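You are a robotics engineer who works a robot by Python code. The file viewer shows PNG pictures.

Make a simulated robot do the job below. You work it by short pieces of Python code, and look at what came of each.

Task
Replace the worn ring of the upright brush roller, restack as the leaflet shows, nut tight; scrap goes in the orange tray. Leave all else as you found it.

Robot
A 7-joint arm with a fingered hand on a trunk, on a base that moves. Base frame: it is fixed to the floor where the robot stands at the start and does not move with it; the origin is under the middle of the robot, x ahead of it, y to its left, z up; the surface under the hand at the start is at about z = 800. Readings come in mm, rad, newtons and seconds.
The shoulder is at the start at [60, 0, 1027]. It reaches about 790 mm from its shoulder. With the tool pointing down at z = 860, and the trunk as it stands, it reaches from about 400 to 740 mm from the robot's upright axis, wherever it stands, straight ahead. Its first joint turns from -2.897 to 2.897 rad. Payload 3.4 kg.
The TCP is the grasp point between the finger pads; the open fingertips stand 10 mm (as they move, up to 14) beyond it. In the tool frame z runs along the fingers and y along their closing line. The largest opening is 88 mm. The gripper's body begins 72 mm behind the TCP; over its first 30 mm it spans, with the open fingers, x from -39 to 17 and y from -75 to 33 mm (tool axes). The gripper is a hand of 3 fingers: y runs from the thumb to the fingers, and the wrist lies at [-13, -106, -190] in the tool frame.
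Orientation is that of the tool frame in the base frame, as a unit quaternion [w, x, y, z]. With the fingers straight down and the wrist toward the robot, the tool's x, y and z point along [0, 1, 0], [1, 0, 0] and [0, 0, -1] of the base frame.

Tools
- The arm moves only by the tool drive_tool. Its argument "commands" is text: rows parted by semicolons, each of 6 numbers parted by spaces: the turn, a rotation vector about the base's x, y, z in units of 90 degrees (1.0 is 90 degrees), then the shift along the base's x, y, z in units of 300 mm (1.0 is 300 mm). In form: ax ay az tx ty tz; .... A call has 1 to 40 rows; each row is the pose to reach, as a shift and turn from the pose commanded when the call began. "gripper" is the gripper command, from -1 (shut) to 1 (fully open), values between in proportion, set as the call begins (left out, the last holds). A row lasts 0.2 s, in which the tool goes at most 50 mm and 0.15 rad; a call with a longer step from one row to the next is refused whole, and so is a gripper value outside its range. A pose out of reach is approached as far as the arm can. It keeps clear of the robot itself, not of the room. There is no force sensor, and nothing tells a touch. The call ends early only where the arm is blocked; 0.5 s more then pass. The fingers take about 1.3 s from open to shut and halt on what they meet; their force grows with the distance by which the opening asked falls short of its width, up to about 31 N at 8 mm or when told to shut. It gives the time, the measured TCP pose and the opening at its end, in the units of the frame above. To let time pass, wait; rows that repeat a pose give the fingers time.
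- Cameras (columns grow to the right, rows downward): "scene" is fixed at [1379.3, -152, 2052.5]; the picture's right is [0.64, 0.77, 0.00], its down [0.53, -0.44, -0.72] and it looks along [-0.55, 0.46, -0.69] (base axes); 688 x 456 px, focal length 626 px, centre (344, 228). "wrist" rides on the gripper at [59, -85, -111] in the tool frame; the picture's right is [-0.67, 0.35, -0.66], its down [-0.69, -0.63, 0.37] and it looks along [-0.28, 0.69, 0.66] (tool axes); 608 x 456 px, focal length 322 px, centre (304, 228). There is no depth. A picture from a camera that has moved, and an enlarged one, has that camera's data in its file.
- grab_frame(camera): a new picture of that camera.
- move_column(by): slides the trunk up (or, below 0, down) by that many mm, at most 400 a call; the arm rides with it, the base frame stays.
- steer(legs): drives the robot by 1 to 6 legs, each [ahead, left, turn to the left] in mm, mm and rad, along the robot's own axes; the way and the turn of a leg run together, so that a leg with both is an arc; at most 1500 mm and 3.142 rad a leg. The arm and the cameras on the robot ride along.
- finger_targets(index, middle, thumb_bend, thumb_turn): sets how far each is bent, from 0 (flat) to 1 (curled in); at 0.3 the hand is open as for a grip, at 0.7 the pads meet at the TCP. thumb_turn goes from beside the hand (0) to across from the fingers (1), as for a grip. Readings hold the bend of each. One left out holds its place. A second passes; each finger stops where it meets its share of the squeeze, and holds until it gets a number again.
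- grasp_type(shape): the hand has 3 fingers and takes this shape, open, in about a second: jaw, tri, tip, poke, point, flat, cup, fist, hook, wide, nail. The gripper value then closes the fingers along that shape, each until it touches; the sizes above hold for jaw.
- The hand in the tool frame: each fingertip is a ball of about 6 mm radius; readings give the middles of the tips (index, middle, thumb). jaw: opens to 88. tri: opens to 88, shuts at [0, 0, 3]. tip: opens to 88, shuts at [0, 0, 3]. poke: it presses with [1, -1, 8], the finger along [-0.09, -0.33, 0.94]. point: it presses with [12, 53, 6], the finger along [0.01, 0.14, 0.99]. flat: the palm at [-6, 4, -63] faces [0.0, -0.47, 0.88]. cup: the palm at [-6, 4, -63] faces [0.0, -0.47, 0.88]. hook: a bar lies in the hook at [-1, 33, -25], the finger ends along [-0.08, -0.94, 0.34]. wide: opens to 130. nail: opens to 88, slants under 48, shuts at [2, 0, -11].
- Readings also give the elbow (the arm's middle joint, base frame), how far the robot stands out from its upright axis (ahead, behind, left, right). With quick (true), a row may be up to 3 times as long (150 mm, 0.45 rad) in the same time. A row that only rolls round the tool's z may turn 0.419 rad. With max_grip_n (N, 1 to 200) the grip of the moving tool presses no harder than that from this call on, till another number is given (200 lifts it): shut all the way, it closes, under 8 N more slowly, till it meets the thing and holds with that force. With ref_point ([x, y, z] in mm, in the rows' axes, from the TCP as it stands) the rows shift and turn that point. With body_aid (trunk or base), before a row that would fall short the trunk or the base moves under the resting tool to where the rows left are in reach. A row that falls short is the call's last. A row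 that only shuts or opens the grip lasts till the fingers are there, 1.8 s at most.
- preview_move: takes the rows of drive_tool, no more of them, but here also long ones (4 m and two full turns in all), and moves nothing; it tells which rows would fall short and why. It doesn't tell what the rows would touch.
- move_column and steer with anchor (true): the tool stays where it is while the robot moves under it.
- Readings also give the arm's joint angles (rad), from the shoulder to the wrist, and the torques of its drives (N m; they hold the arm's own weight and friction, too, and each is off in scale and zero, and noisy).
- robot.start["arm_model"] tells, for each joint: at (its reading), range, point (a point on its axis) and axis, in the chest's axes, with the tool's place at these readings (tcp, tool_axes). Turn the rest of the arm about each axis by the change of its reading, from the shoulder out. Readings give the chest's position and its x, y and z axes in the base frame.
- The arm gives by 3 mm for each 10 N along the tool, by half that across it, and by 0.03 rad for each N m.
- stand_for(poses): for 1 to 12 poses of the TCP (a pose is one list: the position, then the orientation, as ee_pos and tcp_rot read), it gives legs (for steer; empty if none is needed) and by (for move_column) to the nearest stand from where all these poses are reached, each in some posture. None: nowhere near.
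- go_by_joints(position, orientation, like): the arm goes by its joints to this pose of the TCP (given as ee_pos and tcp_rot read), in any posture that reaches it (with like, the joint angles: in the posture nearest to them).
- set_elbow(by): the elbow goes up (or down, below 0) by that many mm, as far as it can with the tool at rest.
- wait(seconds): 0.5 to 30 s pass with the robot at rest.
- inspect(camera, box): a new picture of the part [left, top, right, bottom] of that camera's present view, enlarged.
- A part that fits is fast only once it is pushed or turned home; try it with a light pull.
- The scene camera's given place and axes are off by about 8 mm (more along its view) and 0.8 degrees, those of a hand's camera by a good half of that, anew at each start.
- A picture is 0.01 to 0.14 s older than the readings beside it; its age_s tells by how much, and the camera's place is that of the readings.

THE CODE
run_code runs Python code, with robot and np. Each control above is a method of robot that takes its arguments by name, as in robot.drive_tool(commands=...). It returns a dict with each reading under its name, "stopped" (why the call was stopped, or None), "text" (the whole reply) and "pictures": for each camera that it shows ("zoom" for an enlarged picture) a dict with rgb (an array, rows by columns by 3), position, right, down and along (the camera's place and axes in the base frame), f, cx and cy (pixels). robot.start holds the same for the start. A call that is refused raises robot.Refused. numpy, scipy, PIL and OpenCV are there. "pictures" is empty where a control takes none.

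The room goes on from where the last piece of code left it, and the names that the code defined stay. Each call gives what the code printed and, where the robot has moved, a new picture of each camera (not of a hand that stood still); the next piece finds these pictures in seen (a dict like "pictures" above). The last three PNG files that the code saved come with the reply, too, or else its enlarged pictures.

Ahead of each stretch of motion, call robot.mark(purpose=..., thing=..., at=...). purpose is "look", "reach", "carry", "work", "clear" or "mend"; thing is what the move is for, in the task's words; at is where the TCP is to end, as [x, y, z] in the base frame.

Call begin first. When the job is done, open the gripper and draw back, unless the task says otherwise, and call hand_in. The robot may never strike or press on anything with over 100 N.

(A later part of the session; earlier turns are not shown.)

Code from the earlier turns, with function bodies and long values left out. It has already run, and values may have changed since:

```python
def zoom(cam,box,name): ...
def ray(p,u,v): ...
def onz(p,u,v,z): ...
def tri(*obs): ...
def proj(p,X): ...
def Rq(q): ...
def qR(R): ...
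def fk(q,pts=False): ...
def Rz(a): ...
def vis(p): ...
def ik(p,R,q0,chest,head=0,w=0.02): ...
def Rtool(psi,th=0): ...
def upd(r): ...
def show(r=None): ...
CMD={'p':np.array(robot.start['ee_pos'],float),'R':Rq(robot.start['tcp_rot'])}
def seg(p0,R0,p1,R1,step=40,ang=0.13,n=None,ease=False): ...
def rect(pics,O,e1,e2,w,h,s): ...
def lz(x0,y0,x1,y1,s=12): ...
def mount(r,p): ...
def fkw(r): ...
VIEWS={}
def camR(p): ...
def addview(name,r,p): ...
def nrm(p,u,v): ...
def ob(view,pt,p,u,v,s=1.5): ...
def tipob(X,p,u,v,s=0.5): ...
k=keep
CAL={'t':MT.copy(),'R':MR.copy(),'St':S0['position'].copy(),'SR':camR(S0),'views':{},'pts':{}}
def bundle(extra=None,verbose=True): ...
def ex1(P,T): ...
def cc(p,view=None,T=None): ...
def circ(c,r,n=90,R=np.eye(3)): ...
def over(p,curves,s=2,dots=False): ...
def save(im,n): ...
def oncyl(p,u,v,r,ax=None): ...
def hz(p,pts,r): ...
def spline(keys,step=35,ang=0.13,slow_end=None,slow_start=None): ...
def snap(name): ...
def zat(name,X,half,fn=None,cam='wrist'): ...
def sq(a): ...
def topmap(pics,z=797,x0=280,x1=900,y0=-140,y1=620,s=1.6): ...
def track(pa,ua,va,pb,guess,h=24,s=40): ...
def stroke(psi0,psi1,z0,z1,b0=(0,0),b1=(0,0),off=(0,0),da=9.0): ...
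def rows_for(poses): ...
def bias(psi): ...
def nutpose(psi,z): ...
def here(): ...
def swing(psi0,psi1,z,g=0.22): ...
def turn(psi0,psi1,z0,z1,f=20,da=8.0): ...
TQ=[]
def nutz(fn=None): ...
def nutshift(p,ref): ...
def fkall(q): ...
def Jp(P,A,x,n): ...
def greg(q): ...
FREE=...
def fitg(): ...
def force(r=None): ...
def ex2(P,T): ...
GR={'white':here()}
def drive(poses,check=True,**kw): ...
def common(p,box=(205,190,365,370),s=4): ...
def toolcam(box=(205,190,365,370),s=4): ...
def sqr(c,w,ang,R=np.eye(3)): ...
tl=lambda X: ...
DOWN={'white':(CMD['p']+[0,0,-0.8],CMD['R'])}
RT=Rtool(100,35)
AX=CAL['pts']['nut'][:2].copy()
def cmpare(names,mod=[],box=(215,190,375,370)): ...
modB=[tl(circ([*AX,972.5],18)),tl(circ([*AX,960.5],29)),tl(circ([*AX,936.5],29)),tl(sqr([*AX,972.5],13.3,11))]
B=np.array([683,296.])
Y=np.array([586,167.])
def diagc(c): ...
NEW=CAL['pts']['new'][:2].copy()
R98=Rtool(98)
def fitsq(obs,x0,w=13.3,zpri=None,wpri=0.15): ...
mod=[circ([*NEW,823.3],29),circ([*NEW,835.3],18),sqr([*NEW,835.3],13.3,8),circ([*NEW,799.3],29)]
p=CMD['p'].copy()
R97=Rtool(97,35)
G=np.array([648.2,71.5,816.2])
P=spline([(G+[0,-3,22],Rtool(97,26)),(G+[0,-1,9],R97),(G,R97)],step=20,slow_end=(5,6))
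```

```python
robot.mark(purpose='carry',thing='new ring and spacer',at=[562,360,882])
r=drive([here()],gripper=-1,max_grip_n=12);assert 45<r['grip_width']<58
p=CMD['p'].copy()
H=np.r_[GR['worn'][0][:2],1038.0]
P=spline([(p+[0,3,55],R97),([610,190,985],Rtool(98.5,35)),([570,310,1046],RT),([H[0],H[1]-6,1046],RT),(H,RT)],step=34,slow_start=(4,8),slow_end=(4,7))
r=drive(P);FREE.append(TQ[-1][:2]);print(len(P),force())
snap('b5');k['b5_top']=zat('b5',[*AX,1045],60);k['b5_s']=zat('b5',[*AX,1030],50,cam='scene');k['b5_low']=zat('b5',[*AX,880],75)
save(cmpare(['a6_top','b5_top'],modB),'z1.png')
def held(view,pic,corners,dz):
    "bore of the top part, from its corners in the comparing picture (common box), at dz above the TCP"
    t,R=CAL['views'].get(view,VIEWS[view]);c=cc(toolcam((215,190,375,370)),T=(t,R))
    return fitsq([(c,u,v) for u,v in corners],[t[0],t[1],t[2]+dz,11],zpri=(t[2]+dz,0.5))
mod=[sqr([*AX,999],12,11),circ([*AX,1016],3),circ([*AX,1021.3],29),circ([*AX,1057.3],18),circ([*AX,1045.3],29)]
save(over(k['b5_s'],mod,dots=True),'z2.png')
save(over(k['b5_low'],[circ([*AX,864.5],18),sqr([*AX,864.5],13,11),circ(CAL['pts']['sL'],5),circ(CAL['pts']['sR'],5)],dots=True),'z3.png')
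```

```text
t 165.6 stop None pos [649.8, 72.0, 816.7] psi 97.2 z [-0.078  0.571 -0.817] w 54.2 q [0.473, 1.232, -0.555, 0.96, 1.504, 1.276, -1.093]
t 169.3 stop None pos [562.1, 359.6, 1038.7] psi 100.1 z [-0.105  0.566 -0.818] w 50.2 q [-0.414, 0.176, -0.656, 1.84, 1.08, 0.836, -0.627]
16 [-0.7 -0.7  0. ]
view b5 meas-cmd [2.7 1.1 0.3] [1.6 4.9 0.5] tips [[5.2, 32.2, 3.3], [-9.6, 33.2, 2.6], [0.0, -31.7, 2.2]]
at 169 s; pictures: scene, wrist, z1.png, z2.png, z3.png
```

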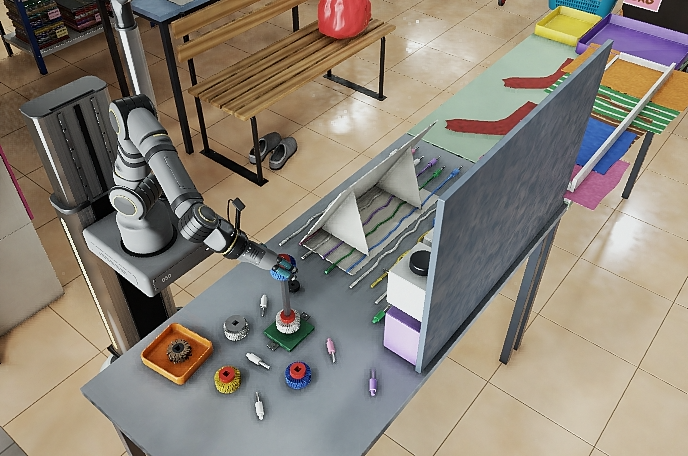

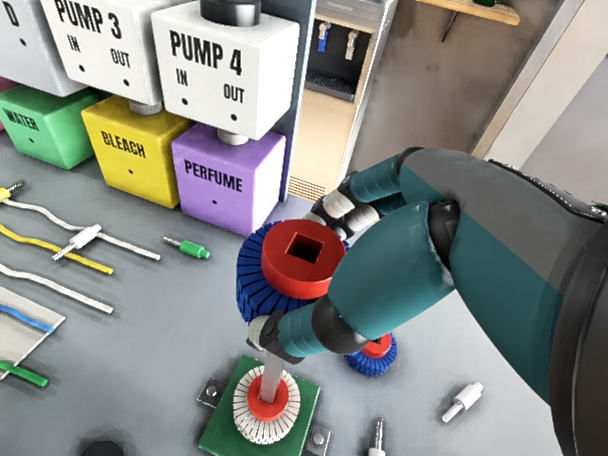

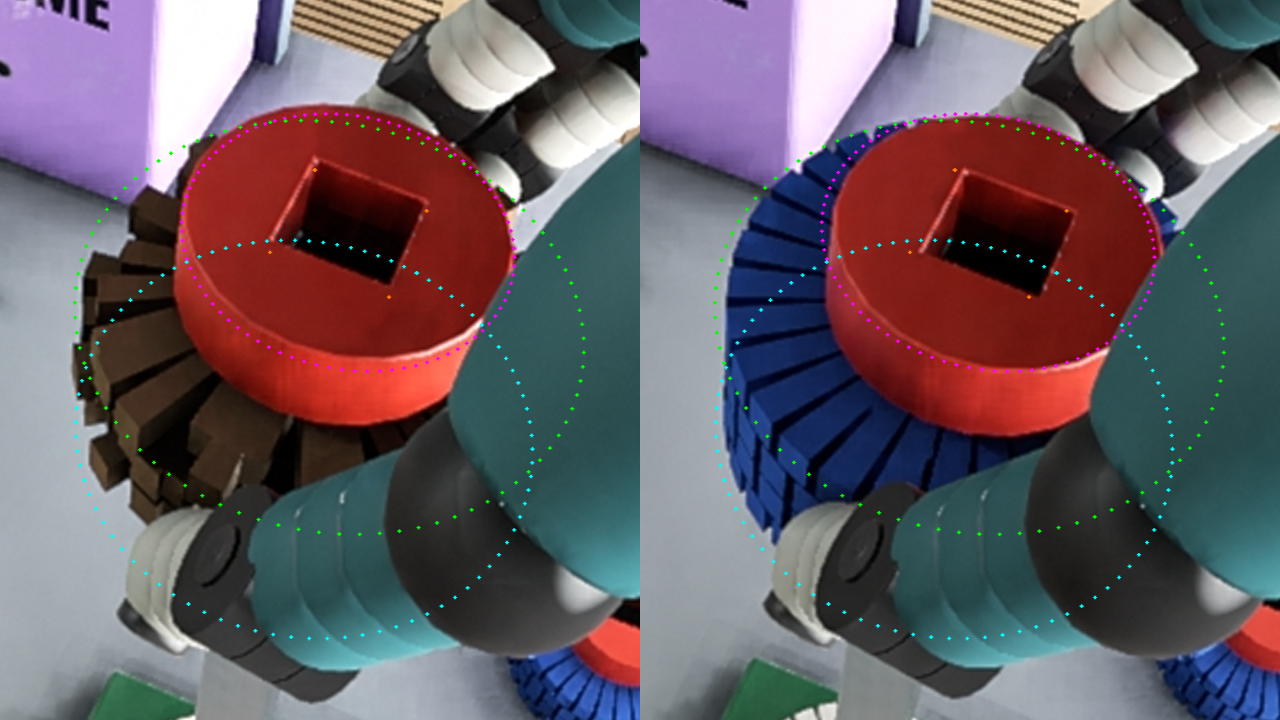

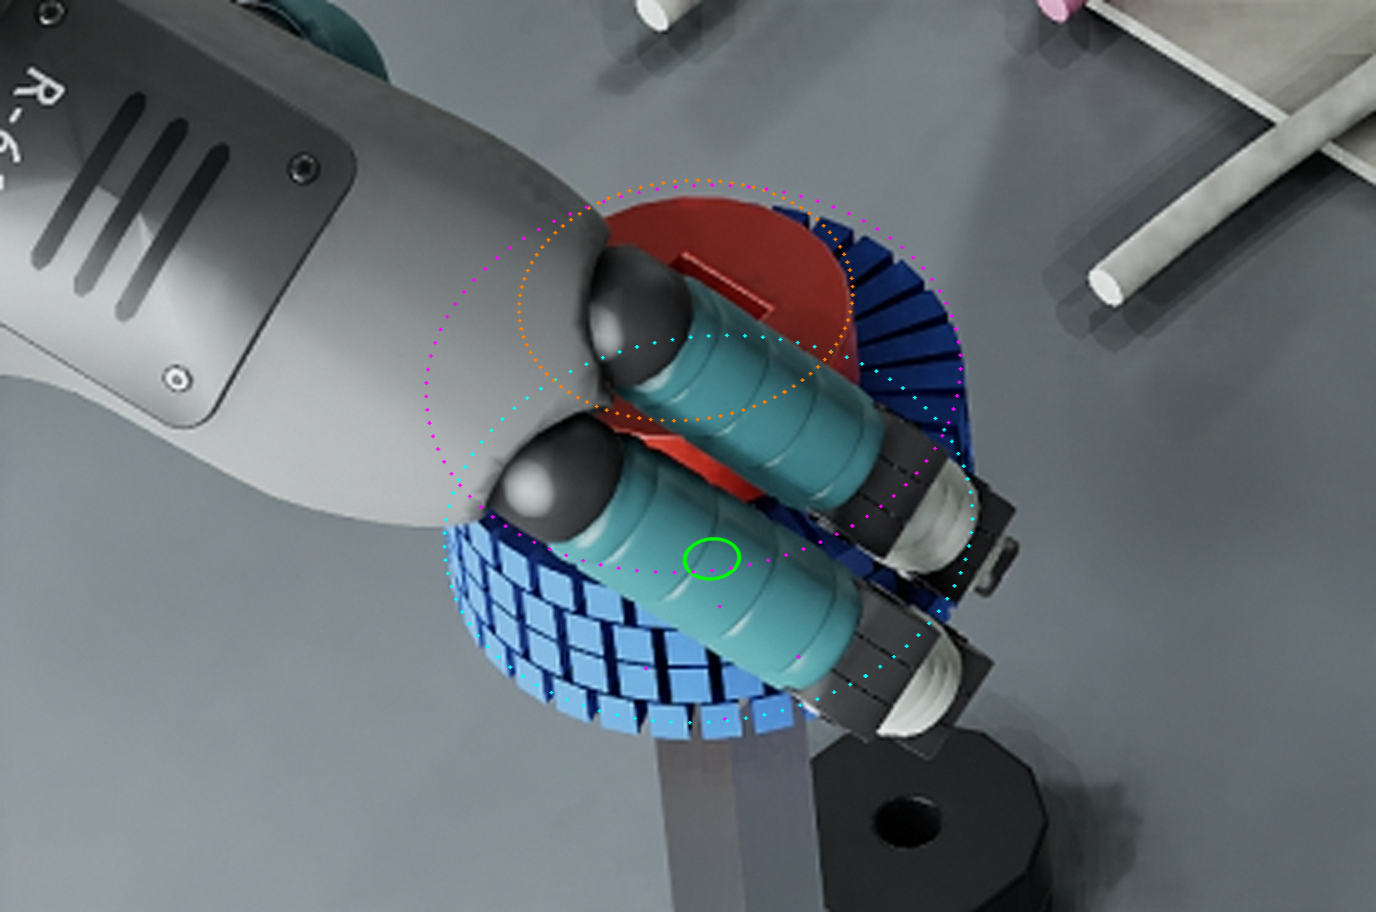

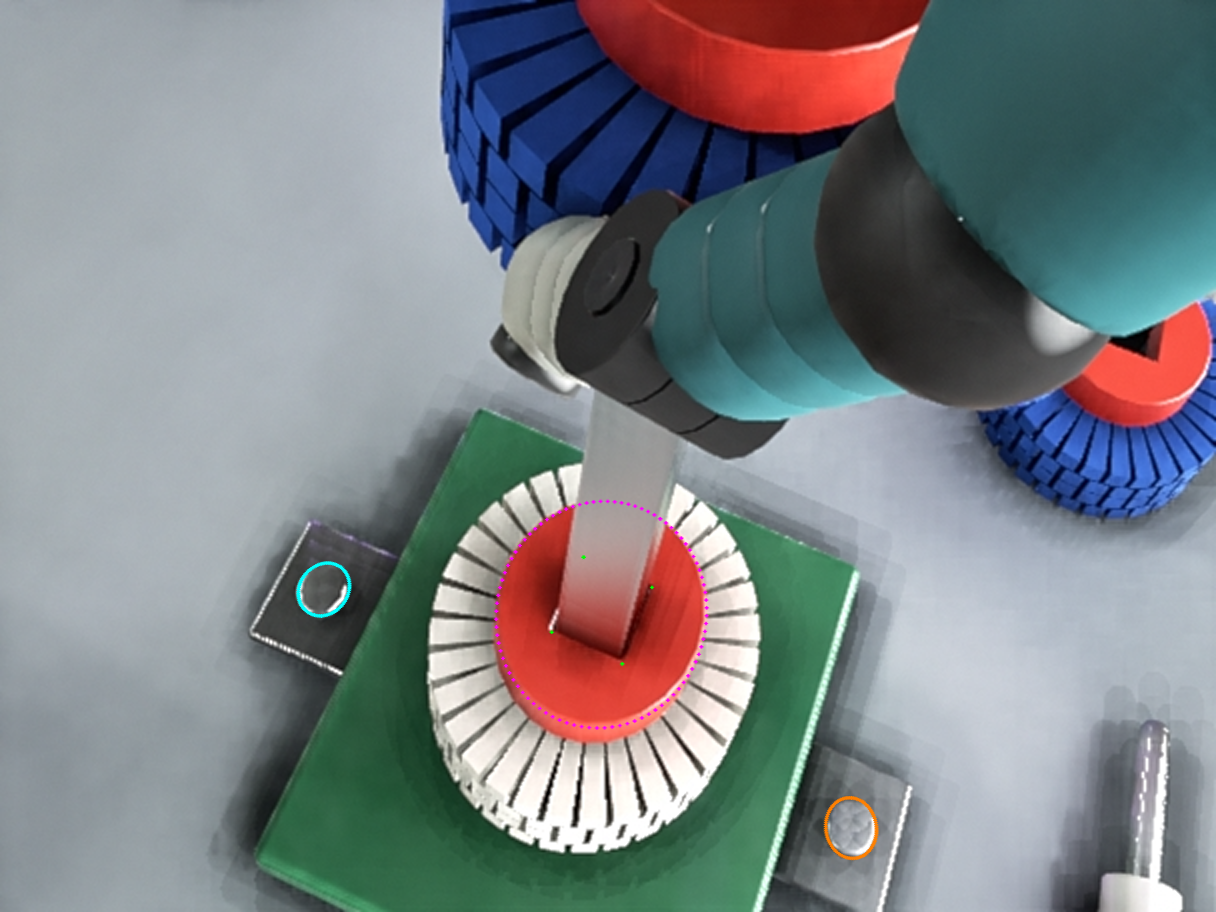

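```python
def held(view,corners,sc=[],dz=19,ang=11):
    t,R=CAL['views'].get(view,VIEWS[view]);c=cc(toolcam((215,190,375,370)),T=(t,R))
    ow=[(c,u,v) for u,v in corners];x0=[t[0],t[1],t[2]+dz,ang]
    a=fitsq(ow,x0,zpri=(t[2]+dz,0.3));print('wrist',a,'off',a[0][:2]-AX)
    if sc:
        a=fitsq(sc,x0,zpri=(t[2]+dz,0.3));print('scene',a,'off',a[0][:2]-AX)
        a=fitsq(ow+sc,x0,zpri=(t[2]+dz,1.5));print('both',a,'off',a[0][:2]-AX)
    return a[0]
AX=CAL['pts']['stud'][:2].copy();print(AX)
held('b5',[(326,170),(436,210),(403,297),(281,253)],[(k['b5_s'],342,127),(k['b5_s'],387,153)],dz=18.5)
print('earlier, just lifted off:')
held('v',[(315,173),(427,212),(391,299),(273,254)],[(k['v_s'],339,128),(k['v_s'],376,150)],dz=18.8)
held('a1',[(323,166),(436,207),(401,292),(279,247)],dz=19)
held('a6',[(315,157),(428,199),(392,284),(271,239)],dz=19.5)
```

```text
[562.082 360.084]
wrist (array([ 564.3 ,  359.45, 1056.79,   11.71,   13.34]), 0.09) off [ 2.218 -0.634]
scene (array([ 563.44,  359.21, 1056.76,   12.29,   13.24]), 0.08) off [ 1.358 -0.874]
both (array([ 563.81,  359.17, 1057.32,   11.99,   13.22]), 0.14) off [ 1.728 -0.914]
earlier, just lifted off:
wrist (array([ 562.27,  360.35, 1065.87,   11.7 ,   13.26]), 0.06) off [0.188 0.266]
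scene (array([ 561.72,  359.93, 1065.89,   11.39,   13.25]), 0.07) off [-0.362 -0.154]
both (array([ 561.95,  360.12, 1066.18,   11.86,   13.15]), 0.14) off [-0.132  0.036]
wrist (array([ 563.74,  357.9 , 1067.26,   11.37,   13.36]), 0.09) off [ 1.658 -2.184]
wrist (array([ 563.92,  359.48, 1066.81,   11.32,   13.37]), 0.08) off [ 1.838 -0.604]
at 169 s; pictures: none, as the robot has not moved
```

```python
robot.mark(purpose='work',thing='new ring and spacer',at=[561,360,882])
p=CMD['p']+[-1.6,0.8,0]
def zrows(p,zs,R): return [(np.r_[p[:2],z],R) for z in zs]
r=drive(zrows(p,[1036,1030,1024,1019,1015,1011],RT));F=force();print(F)
snap('b6');k['b6_top']=zat('b6',[*AX,1020],60)
if F[2]<4:
    r=drive(zrows(p,[1004,997,992,987,980],RT));print(force())
    snap('b7');k['b7_top']=zat('b7',[*AX,990],60);k['b7_s']=zat('b7',[*AX,1000],50,'z2.png',cam='scene')
    save(cmpare(['b6_top','b7_top'],modB),'z1.png')
else: save(cmpare(['b5_top','b6_top'],modB),'z1.png')
```

```text
t 170.8 stop None pos [561.3, 360.4, 1011.4] psi 100.1 z [-0.105  0.566 -0.818] w 50.9 q [-0.394, 0.206, -0.634, 1.897, 1.166, 0.801, -0.731]
[-0.6 -1.   0.3]
view b6 meas-cmd [3.3 0.7 0.3] [2.4 5.1 0. ] tips [[5.4, 32.0, 3.3], [-10.3, 33.2, 4.0], [-1.2, -31.7, 2.1]]
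t 172.3 stop None pos [560.0, 360.6, 981.5] psi 100.1 z [-0.105  0.566 -0.818] w 51.2 q [-0.408, 0.271, -0.66, 1.943, 1.295, 0.794, -0.866]
[-1.4 -0.8  0.5]
view b7 meas-cmd [1.6 0.9 0.9] [2.  4.9 0. ] tips [[5.4, 32.0, 3.3], [-10.3, 33.2, 4.0], [-1.6, -30.6, 2.6]]
at 172 s; pictures: scene, wrist, z2.png, z1.png
```

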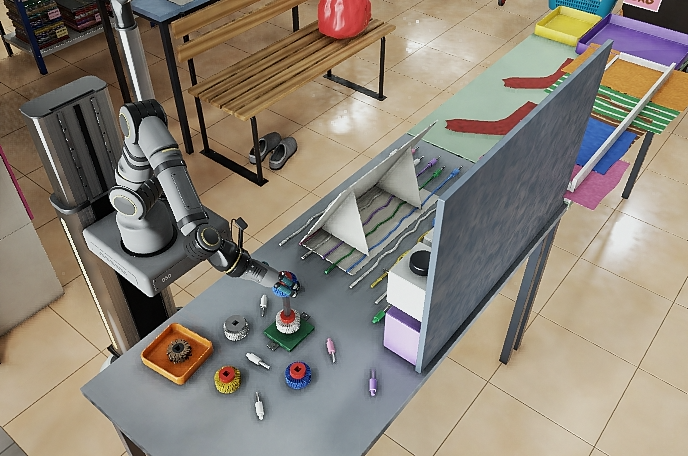

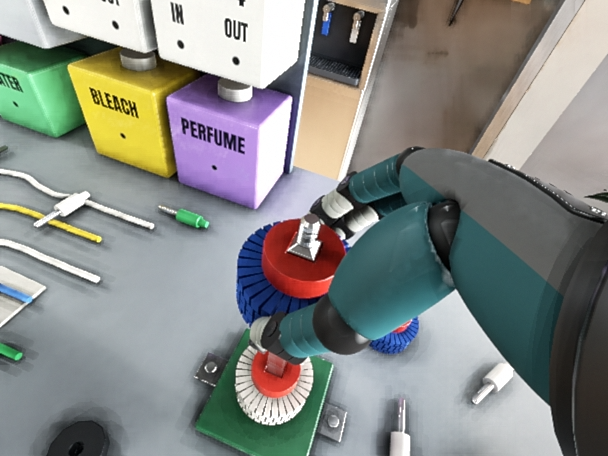

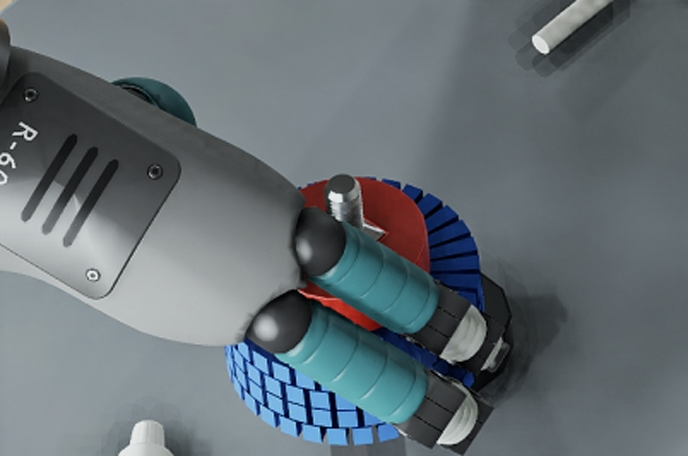

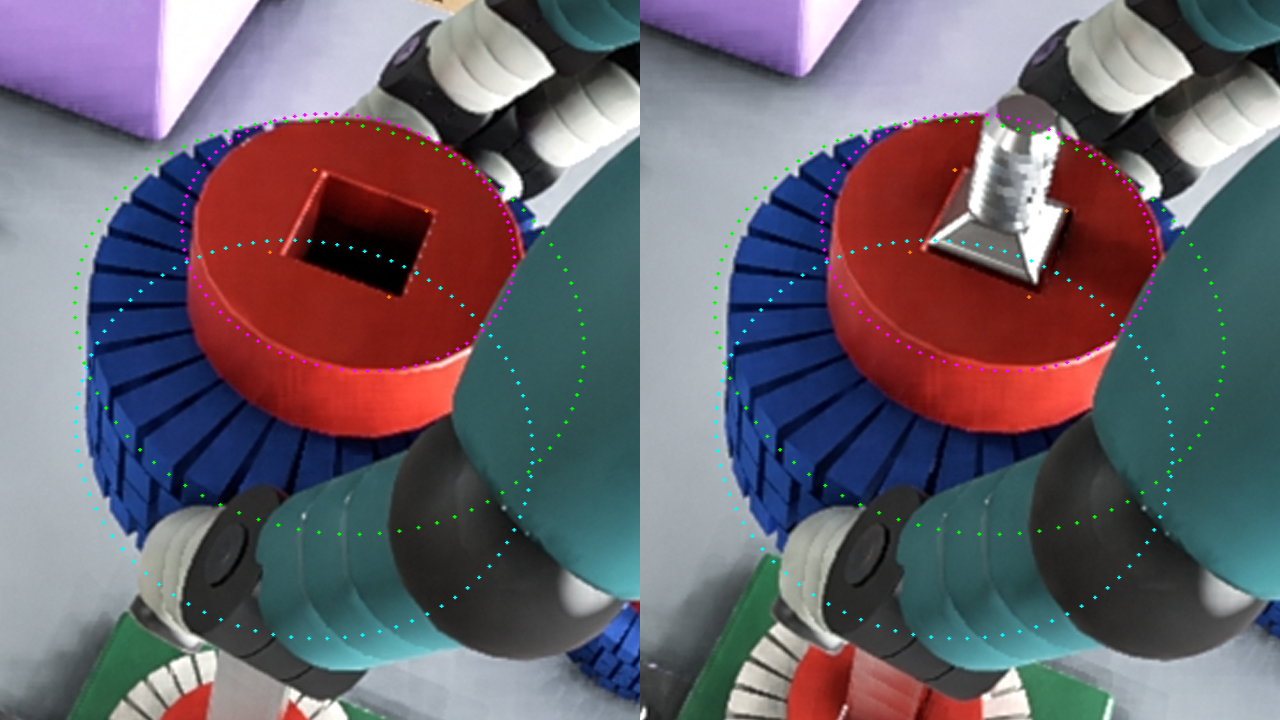

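```python
p=CMD['p'].copy()
r=drive(spline([(np.r_[p[:2]+[0.3,0],880.3],RT)],step=18,slow_start=(0,10),slow_end=(5,4)));print(force())
snap('b8');k['b8_top']=zat('b8',[*AX,895],60);k['b8_s']=zat('b8',[*AX,880],50,'z2.png',cam='scene')
save(cmpare(['a5_top','b8_top'],modB),'z1.png')
```

```text
t 174.5 stop None pos [561.7, 361.6, 881.4] psi 100.0 z [-0.101  0.568 -0.817] w 50.2 q [-0.29, 0.51, -0.534, 2.002, 1.676, 0.796, -1.269]
[-0.5 -1.2  4.9]
view b8 meas-cmd [2.8 1.1 0.9] [ 3.1  1.2 -0.3] tips [[6.3, 31.9, 2.6], [-9.1, 33.0, 3.4], [1.6, -32.2, 2.0]]
at 175 s; pictures: scene, wrist, z2.png, z1.png
```

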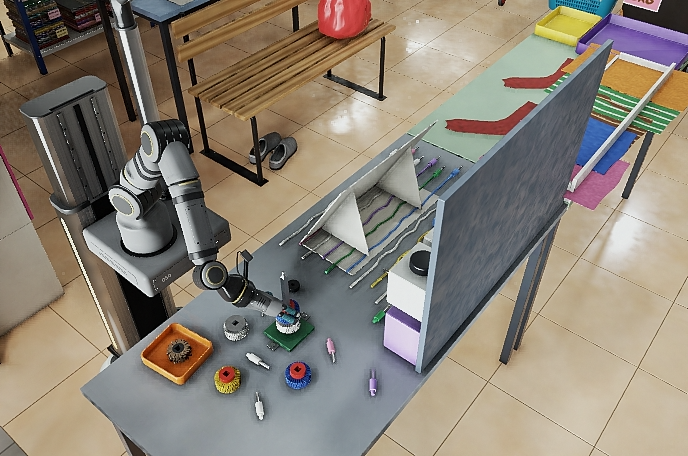

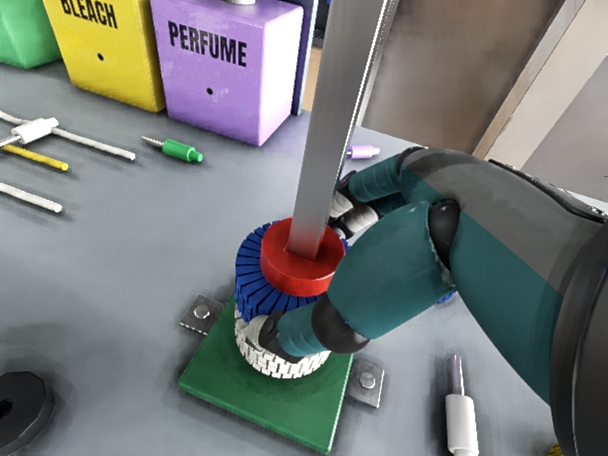

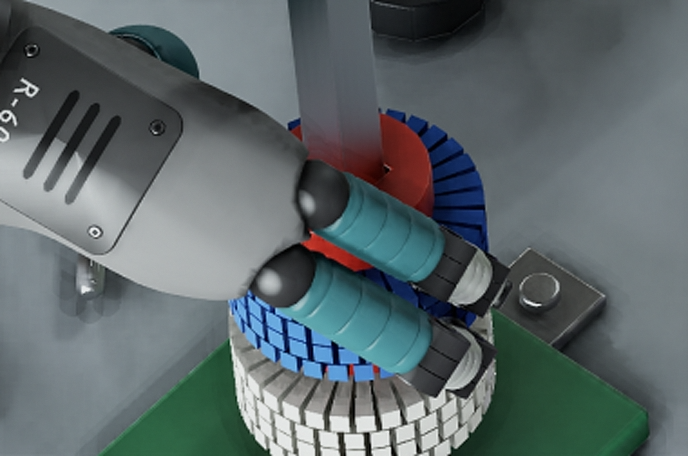

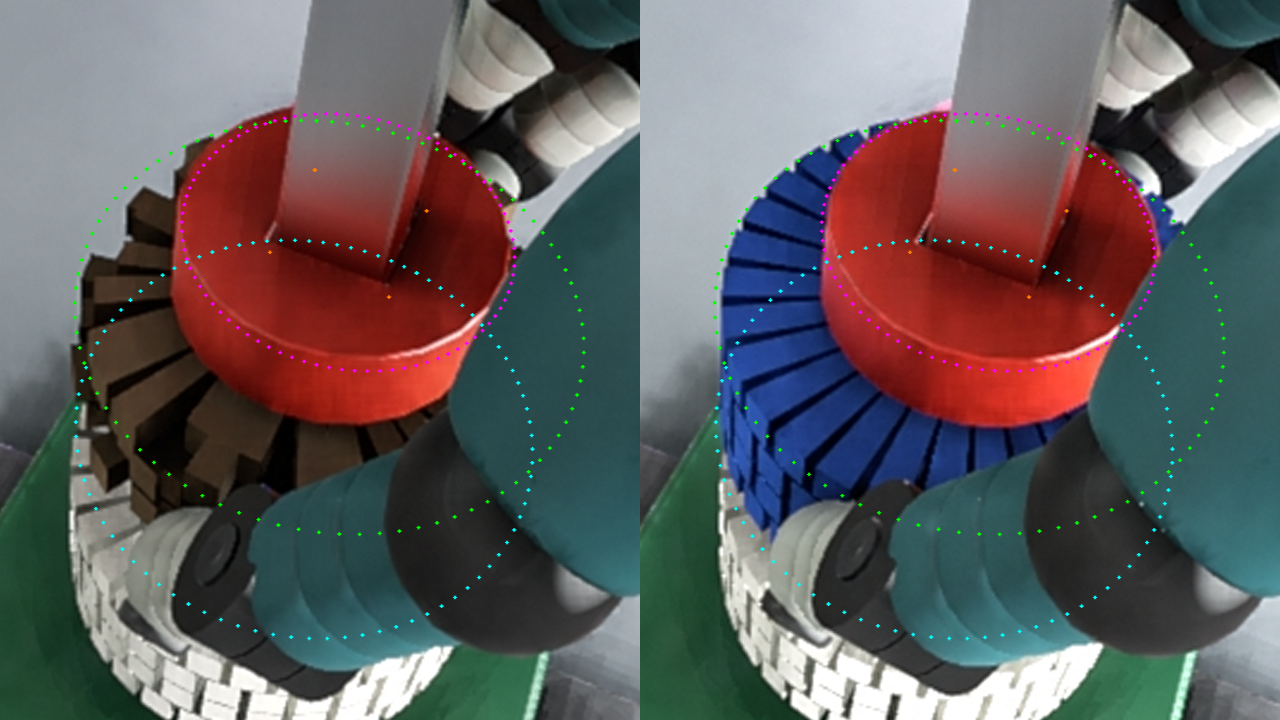

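```python
p=CMD['p'].copy()
robot.mark(purpose='clear',thing='new ring and spacer',at=[570,295,915])
r=drive([here()],gripper=0.82)
robot.mark(purpose='reach',thing='yellow ring and spacer',at=[588,168,817])
G=DOWN['yellow'][0]+[0,0,1.0]
P=spline([(p+[3,-22,12],RT),([570,290,912],RT),([583,185,890],RT),(G+[0,-3,40],RT),(G,RT)],step=36,slow_start=(0,14),slow_end=(6,8))
r=drive(P);print(force())
snap('c1');k['c1_top']=zat('c1',[*Y,828],60);k['c1_s']=zat('c1',[*AX,880],50,'z2.png',cam='scene')
save(cmpare(['a2_top','c1_top'],modB),'z1.png')
```

```text
t 175.9 stop None pos [561.2, 360.8, 880.0] psi 99.9 z [-0.102  0.566 -0.818] w 80.3 q [-0.291, 0.511, -0.534, 2.005, 1.679, 0.792, -1.271]
t 178.4 stop None pos [587.1, 168.1, 815.5] psi 99.9 z [-0.102  0.566 -0.818] w 80.4 q [0.18, 0.934, -0.597, 1.618, 1.609, 1.194, -1.4]
[-0.  -0.5  0.8]
view c1 meas-cmd [ 1.8  1.3 -0. ] [ 2.4  4.4 -0.7] tips [[4.7, 45.5, 3.9], [-10.4, 46.1, 4.2], [-0.1, -47.0, 1.5]]
at 178 s; pictures: scene, wrist, z2.png, z1.png
```

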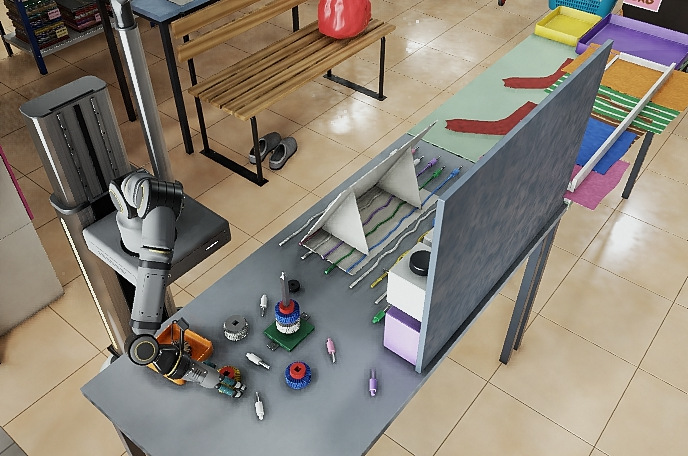

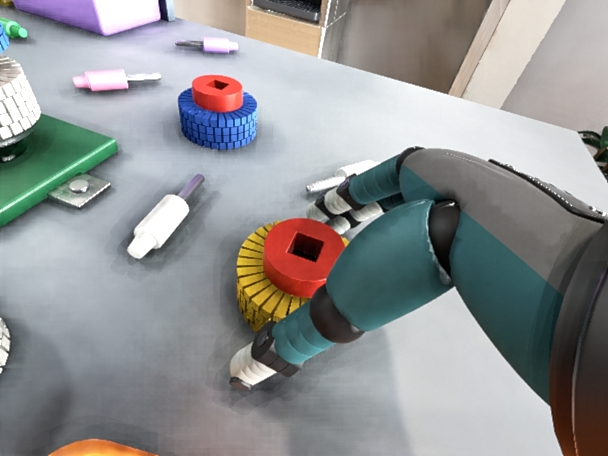

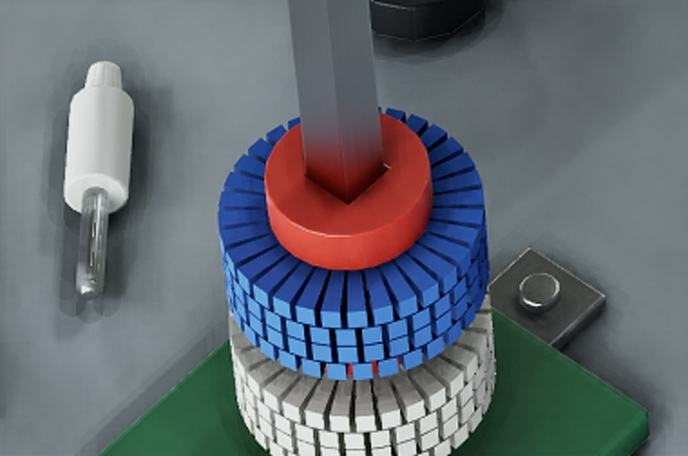

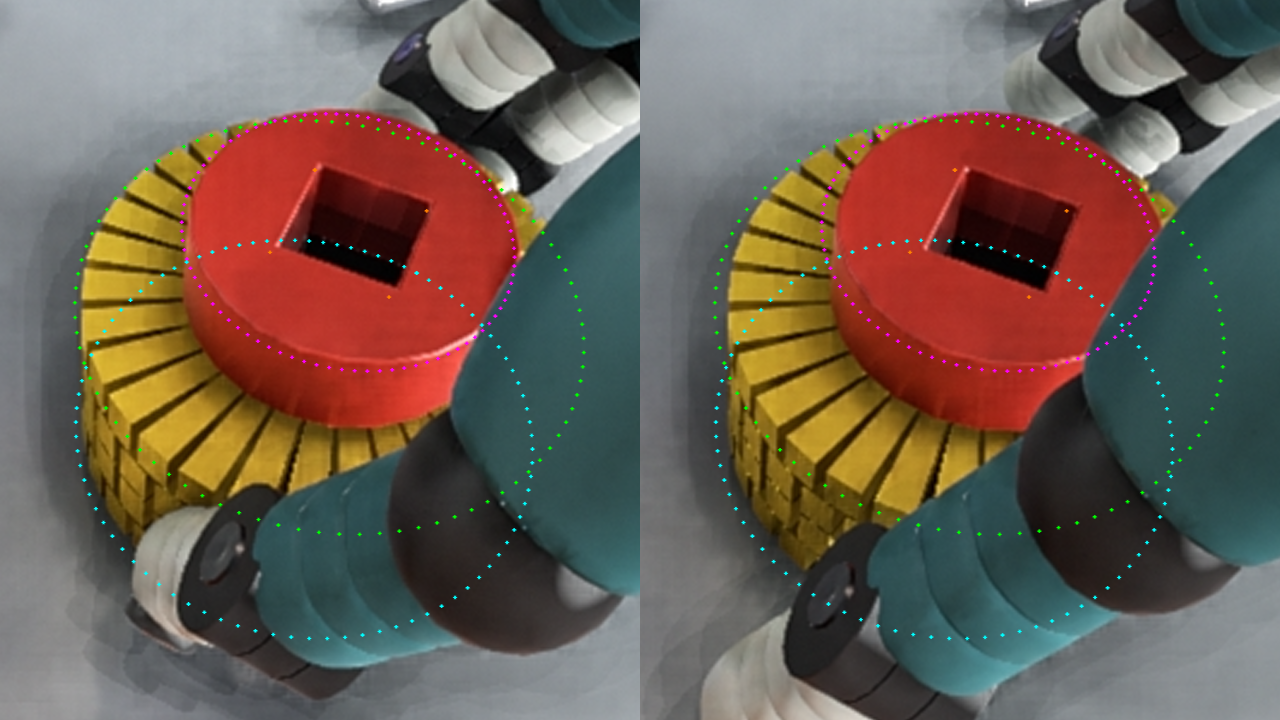

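```python
robot.mark(purpose='carry',thing='yellow ring and spacer',at=[561,360,918])
r=drive([here()],gripper=-1,max_grip_n=12);assert 45<r['grip_width']<58
p=CMD['p'].copy()
H=np.array([558.2,359.3,1038.0])
P=spline([(p+[0,3,55],RT),([575,240,990],RT),([563,312,1046],RT),([H[0],H[1]-6,1046],RT),(H,RT)],step=34,slow_start=(4,8),slow_end=(4,7))
r=drive(P);FREE.append(TQ[-1][:2]);print(len(P),force())
snap('c2');k['c2_top']=zat('c2',[*AX,1045],60);k['c2_s']=zat('c2',[*AX,1030],50,cam='scene')
save(cmpare(['b5_top','c2_top'],modB),'z1.png')
mod=[sqr([*AX,999],12,11),circ([*AX,1016],3),circ([*AX,1021.3],29),circ([*AX,1057.3],18),circ([*AX,1045.3],29)]
save(over(k['c2_s'],mod,dots=True),'z2.png')
```

```text
t 180.3 stop None pos [587.1, 168.1, 815.6] psi 99.9 z [-0.102  0.566 -0.818] w 51.5 q [0.178, 0.932, -0.597, 1.618, 1.609, 1.192, -1.398]
t 183.5 stop None pos [558.0, 358.5, 1039.2] psi 99.9 z [-0.102  0.566 -0.818] w 51.3 q [-0.445, 0.168, -0.684, 1.848, 1.077, 0.834, -0.623]
14 [-0.8 -1.   0.2]
view c2 meas-cmd [0.5 0.2 1.1] [ 2.4  4.2 -1.3] tips [[5.0, 30.5, 3.6], [-8.8, 32.5, 4.0], [0.3, -32.4, 3.0]]
at 184 s; pictures: scene, wrist, z1.png, z2.png
```

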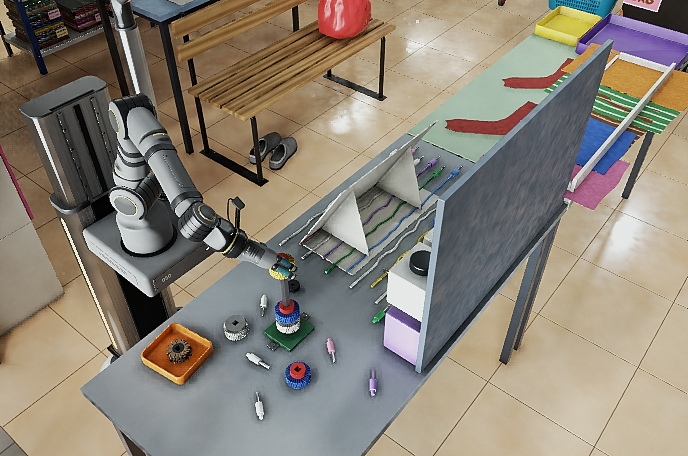

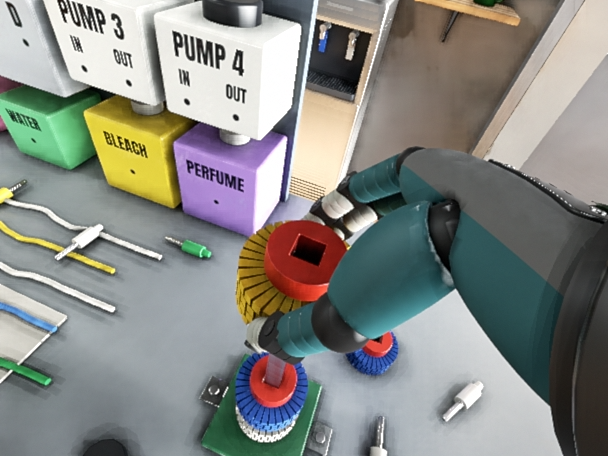

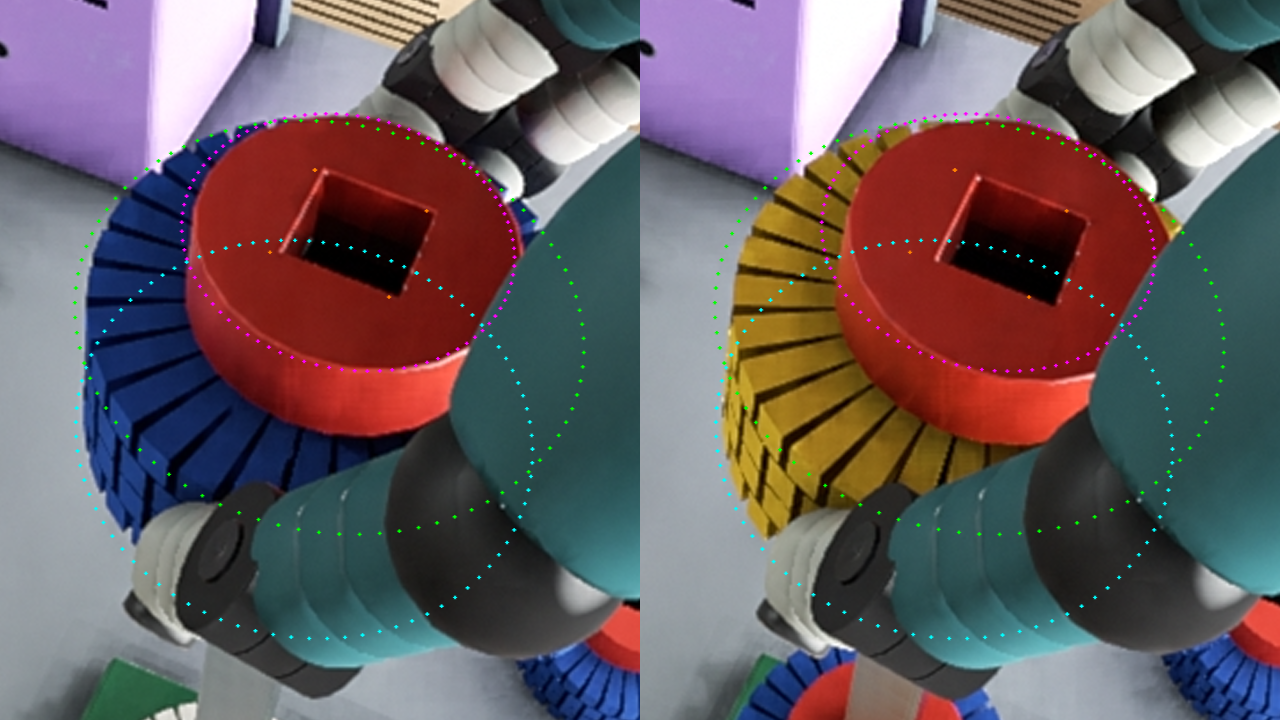

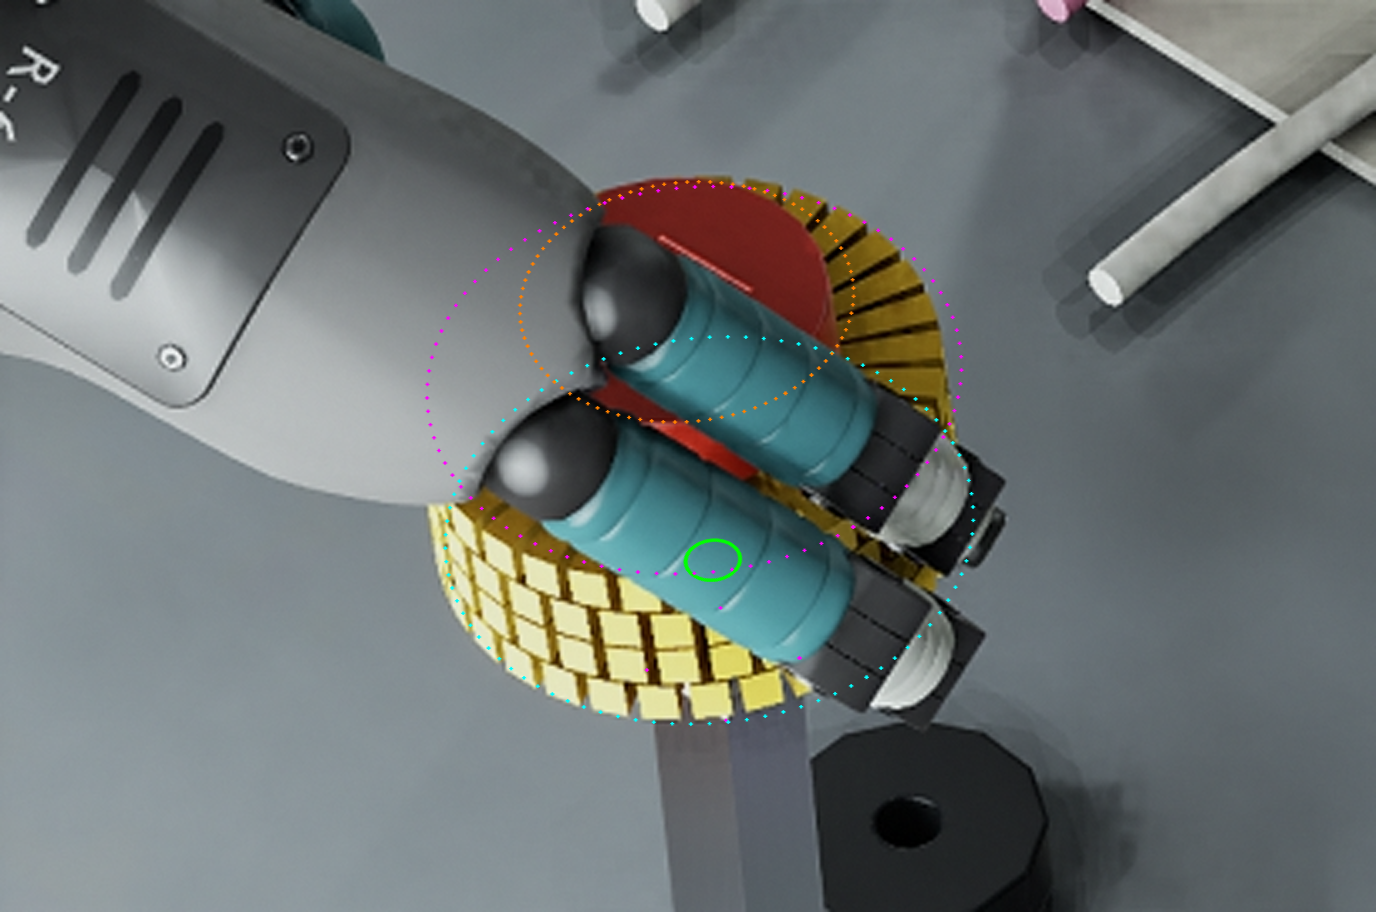

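```python
x=held('c2',[(337,174),(449,217),(416,306),(295,260)],[(k['c2_s'],330,118.5),(k['c2_s'],376,145)],dz=18.8)
d=AX-x[:2];d=d*0.85;print(d)
assert np.linalg.norm(d)<3.5
robot.mark(purpose='work',thing='yellow ring and spacer',at=[561,360,918])
p=CMD['p']+[d[0],d[1],0]
r=drive(zrows(p,[1036,1030,1024,1019,1015,1011],RT));F=force();print(F)
snap('c3');k['c3_top']=zat('c3',[*AX,1020],60)
if F[2]<4:
    r=drive(zrows(p,[1004,997,992,987,980],RT));print(force())
    snap('c4');k['c4_top']=zat('c4',[*AX,990],60)
    save(cmpare(['c3_top','c4_top'],modB),'z1.png')
else: save(cmpare(['c2_top','c3_top'],modB),'z1.png')
```

```text
wrist (array([ 559.98,  357.18, 1057.95,   11.52,   13.38]), 0.11) off [-2.102 -2.904]
scene (array([ 560.82,  358.16, 1057.91,   12.71,   13.29]), 0.02) off [-1.262 -1.924]
both (array([ 560.46,  357.59, 1057.53,   11.28,   13.54]), 0.29) off [-1.622 -2.494]
[1.379 2.12 ]
t 185.2 stop None pos [561.3, 361.0, 1011.3] psi 99.9 z [-0.1    0.565 -0.819] w 51.3 q [-0.419, 0.215, -0.66, 1.89, 1.173, 0.805, -0.728]
[-0.1 -1.8 -0.2]
view c3 meas-cmd [2.8 0.2 0.6] [ 1.9  2.4 -0.7] tips [[5.0, 30.5, 3.6], [-8.8, 32.5, 4.0], [0.3, -32.4, 3.0]]
t 186.7 stop None pos [560.1, 362.6, 981.8] psi 100.0 z [-0.104  0.567 -0.817] w 51.3 q [-0.438, 0.279, -0.689, 1.937, 1.304, 0.799, -0.862]
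[ 0.2 -1.1 -0.2]
view c4 meas-cmd [1.7 1.3 1.8] [3.  4.2 0.7] tips [[5.0, 30.5, 3.6], [-8.8, 32.5, 4.0], [0.3, -32.4, 3.0]]
at 187 s; pictures: scene, wrist, z1.png
```

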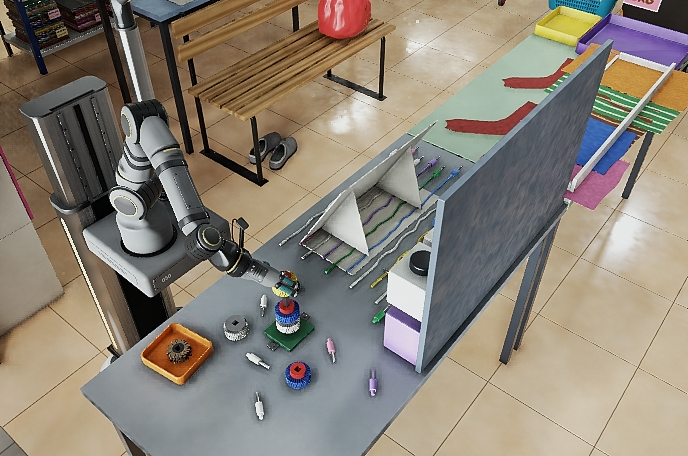

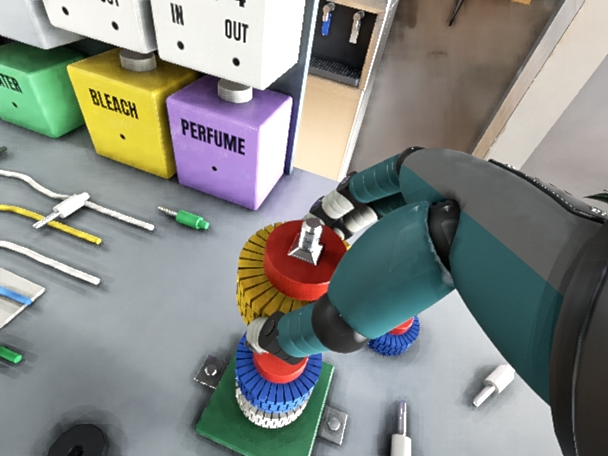

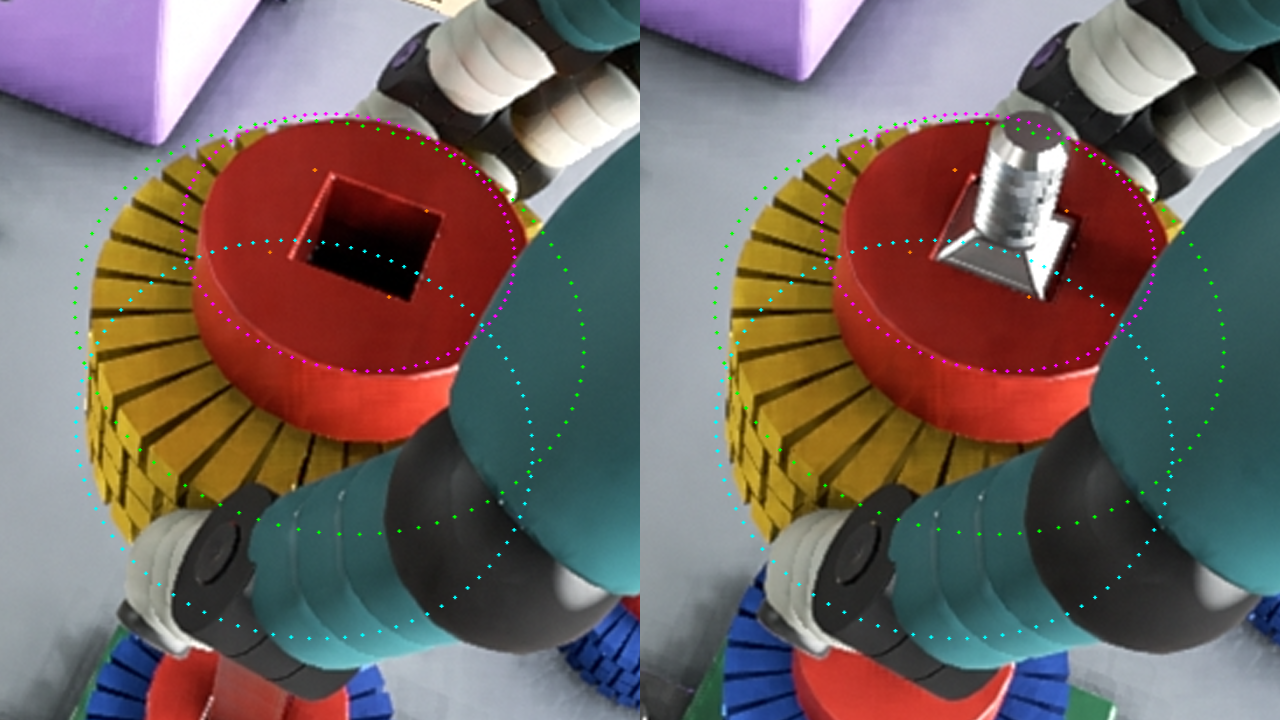

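```python
p=CMD['p'].copy()
r=drive(spline([(np.r_[p[:2]+[0,-0.3],916.2],RT)],step=18,slow_start=(0,10),slow_end=(5,4)));F=force();print(F)
snap('c5');k['c5_top']=zat('c5',[*AX,930],60)
assert F[2]<10
p=CMD['p'].copy()
robot.mark(purpose='clear',thing='yellow ring and spacer',at=[570,298,945])
r=drive([here()],gripper=0.82)
robot.mark(purpose='reach',thing='blue ring and spacer',at=[685,296,817])
G=DOWN['blue'][0]+[0.3,-0.3,0.8]
P=spline([(p+[3,-22,12],RT),([570,298,945],RT),([605,272,945],RT),([668,272,905],RT),(G+[1,-14,46],RT),(G+[0,-2,10],RT),(G,RT)],step=36,slow_start=(0,14),slow_end=(6,8))
r=drive(P);print(force())
snap('c6');k['c6_top']=zat('c6',[*B,828],60);k['c6_s']=zat('c6',[*AX,900],60,'z2.png',cam='scene')
save(cmpare(['c5_top','w_top','c6_top'],modB),'z1.png')
```

```text
t 188.5 stop None pos [561.8, 362.9, 917.3] psi 100.0 z [-0.104  0.567 -0.817] w 50.9 q [-0.358, 0.422, -0.606, 1.99, 1.55, 0.791, -1.122]
[-1.4 -1.7  2.2]
view c5 meas-cmd [3.1 1.8 1.3] [2.7 4.1 0.6] tips [[5.0, 30.5, 3.6], [-8.8, 32.5, 4.0], [0.3, -32.4, 3.0]]
t 189.8 stop None pos [561.7, 361.9, 916.7] psi 100.0 z [-0.104  0.567 -0.817] w 81.2 q [-0.358, 0.424, -0.606, 1.99, 1.552, 0.791, -1.124]
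t 192.5 stop None pos [685.7, 296.4, 815.5] psi 100.0 z [-0.104  0.567 -0.817] w 81.3 q [-0.016, 1.082, -0.525, 1.265, 1.648, 0.969, -1.061]
[-0.8 -0.6  1.3]
view c6 meas-cmd [ 3.4  0.6 -0.7] [3.  3.8 0.1] tips [[4.4, 45.3, 2.9], [-8.5, 45.9, 4.0], [-0.2, -47.2, 2.1]]
at 193 s; pictures: scene, wrist, z2.png, z1.png
```

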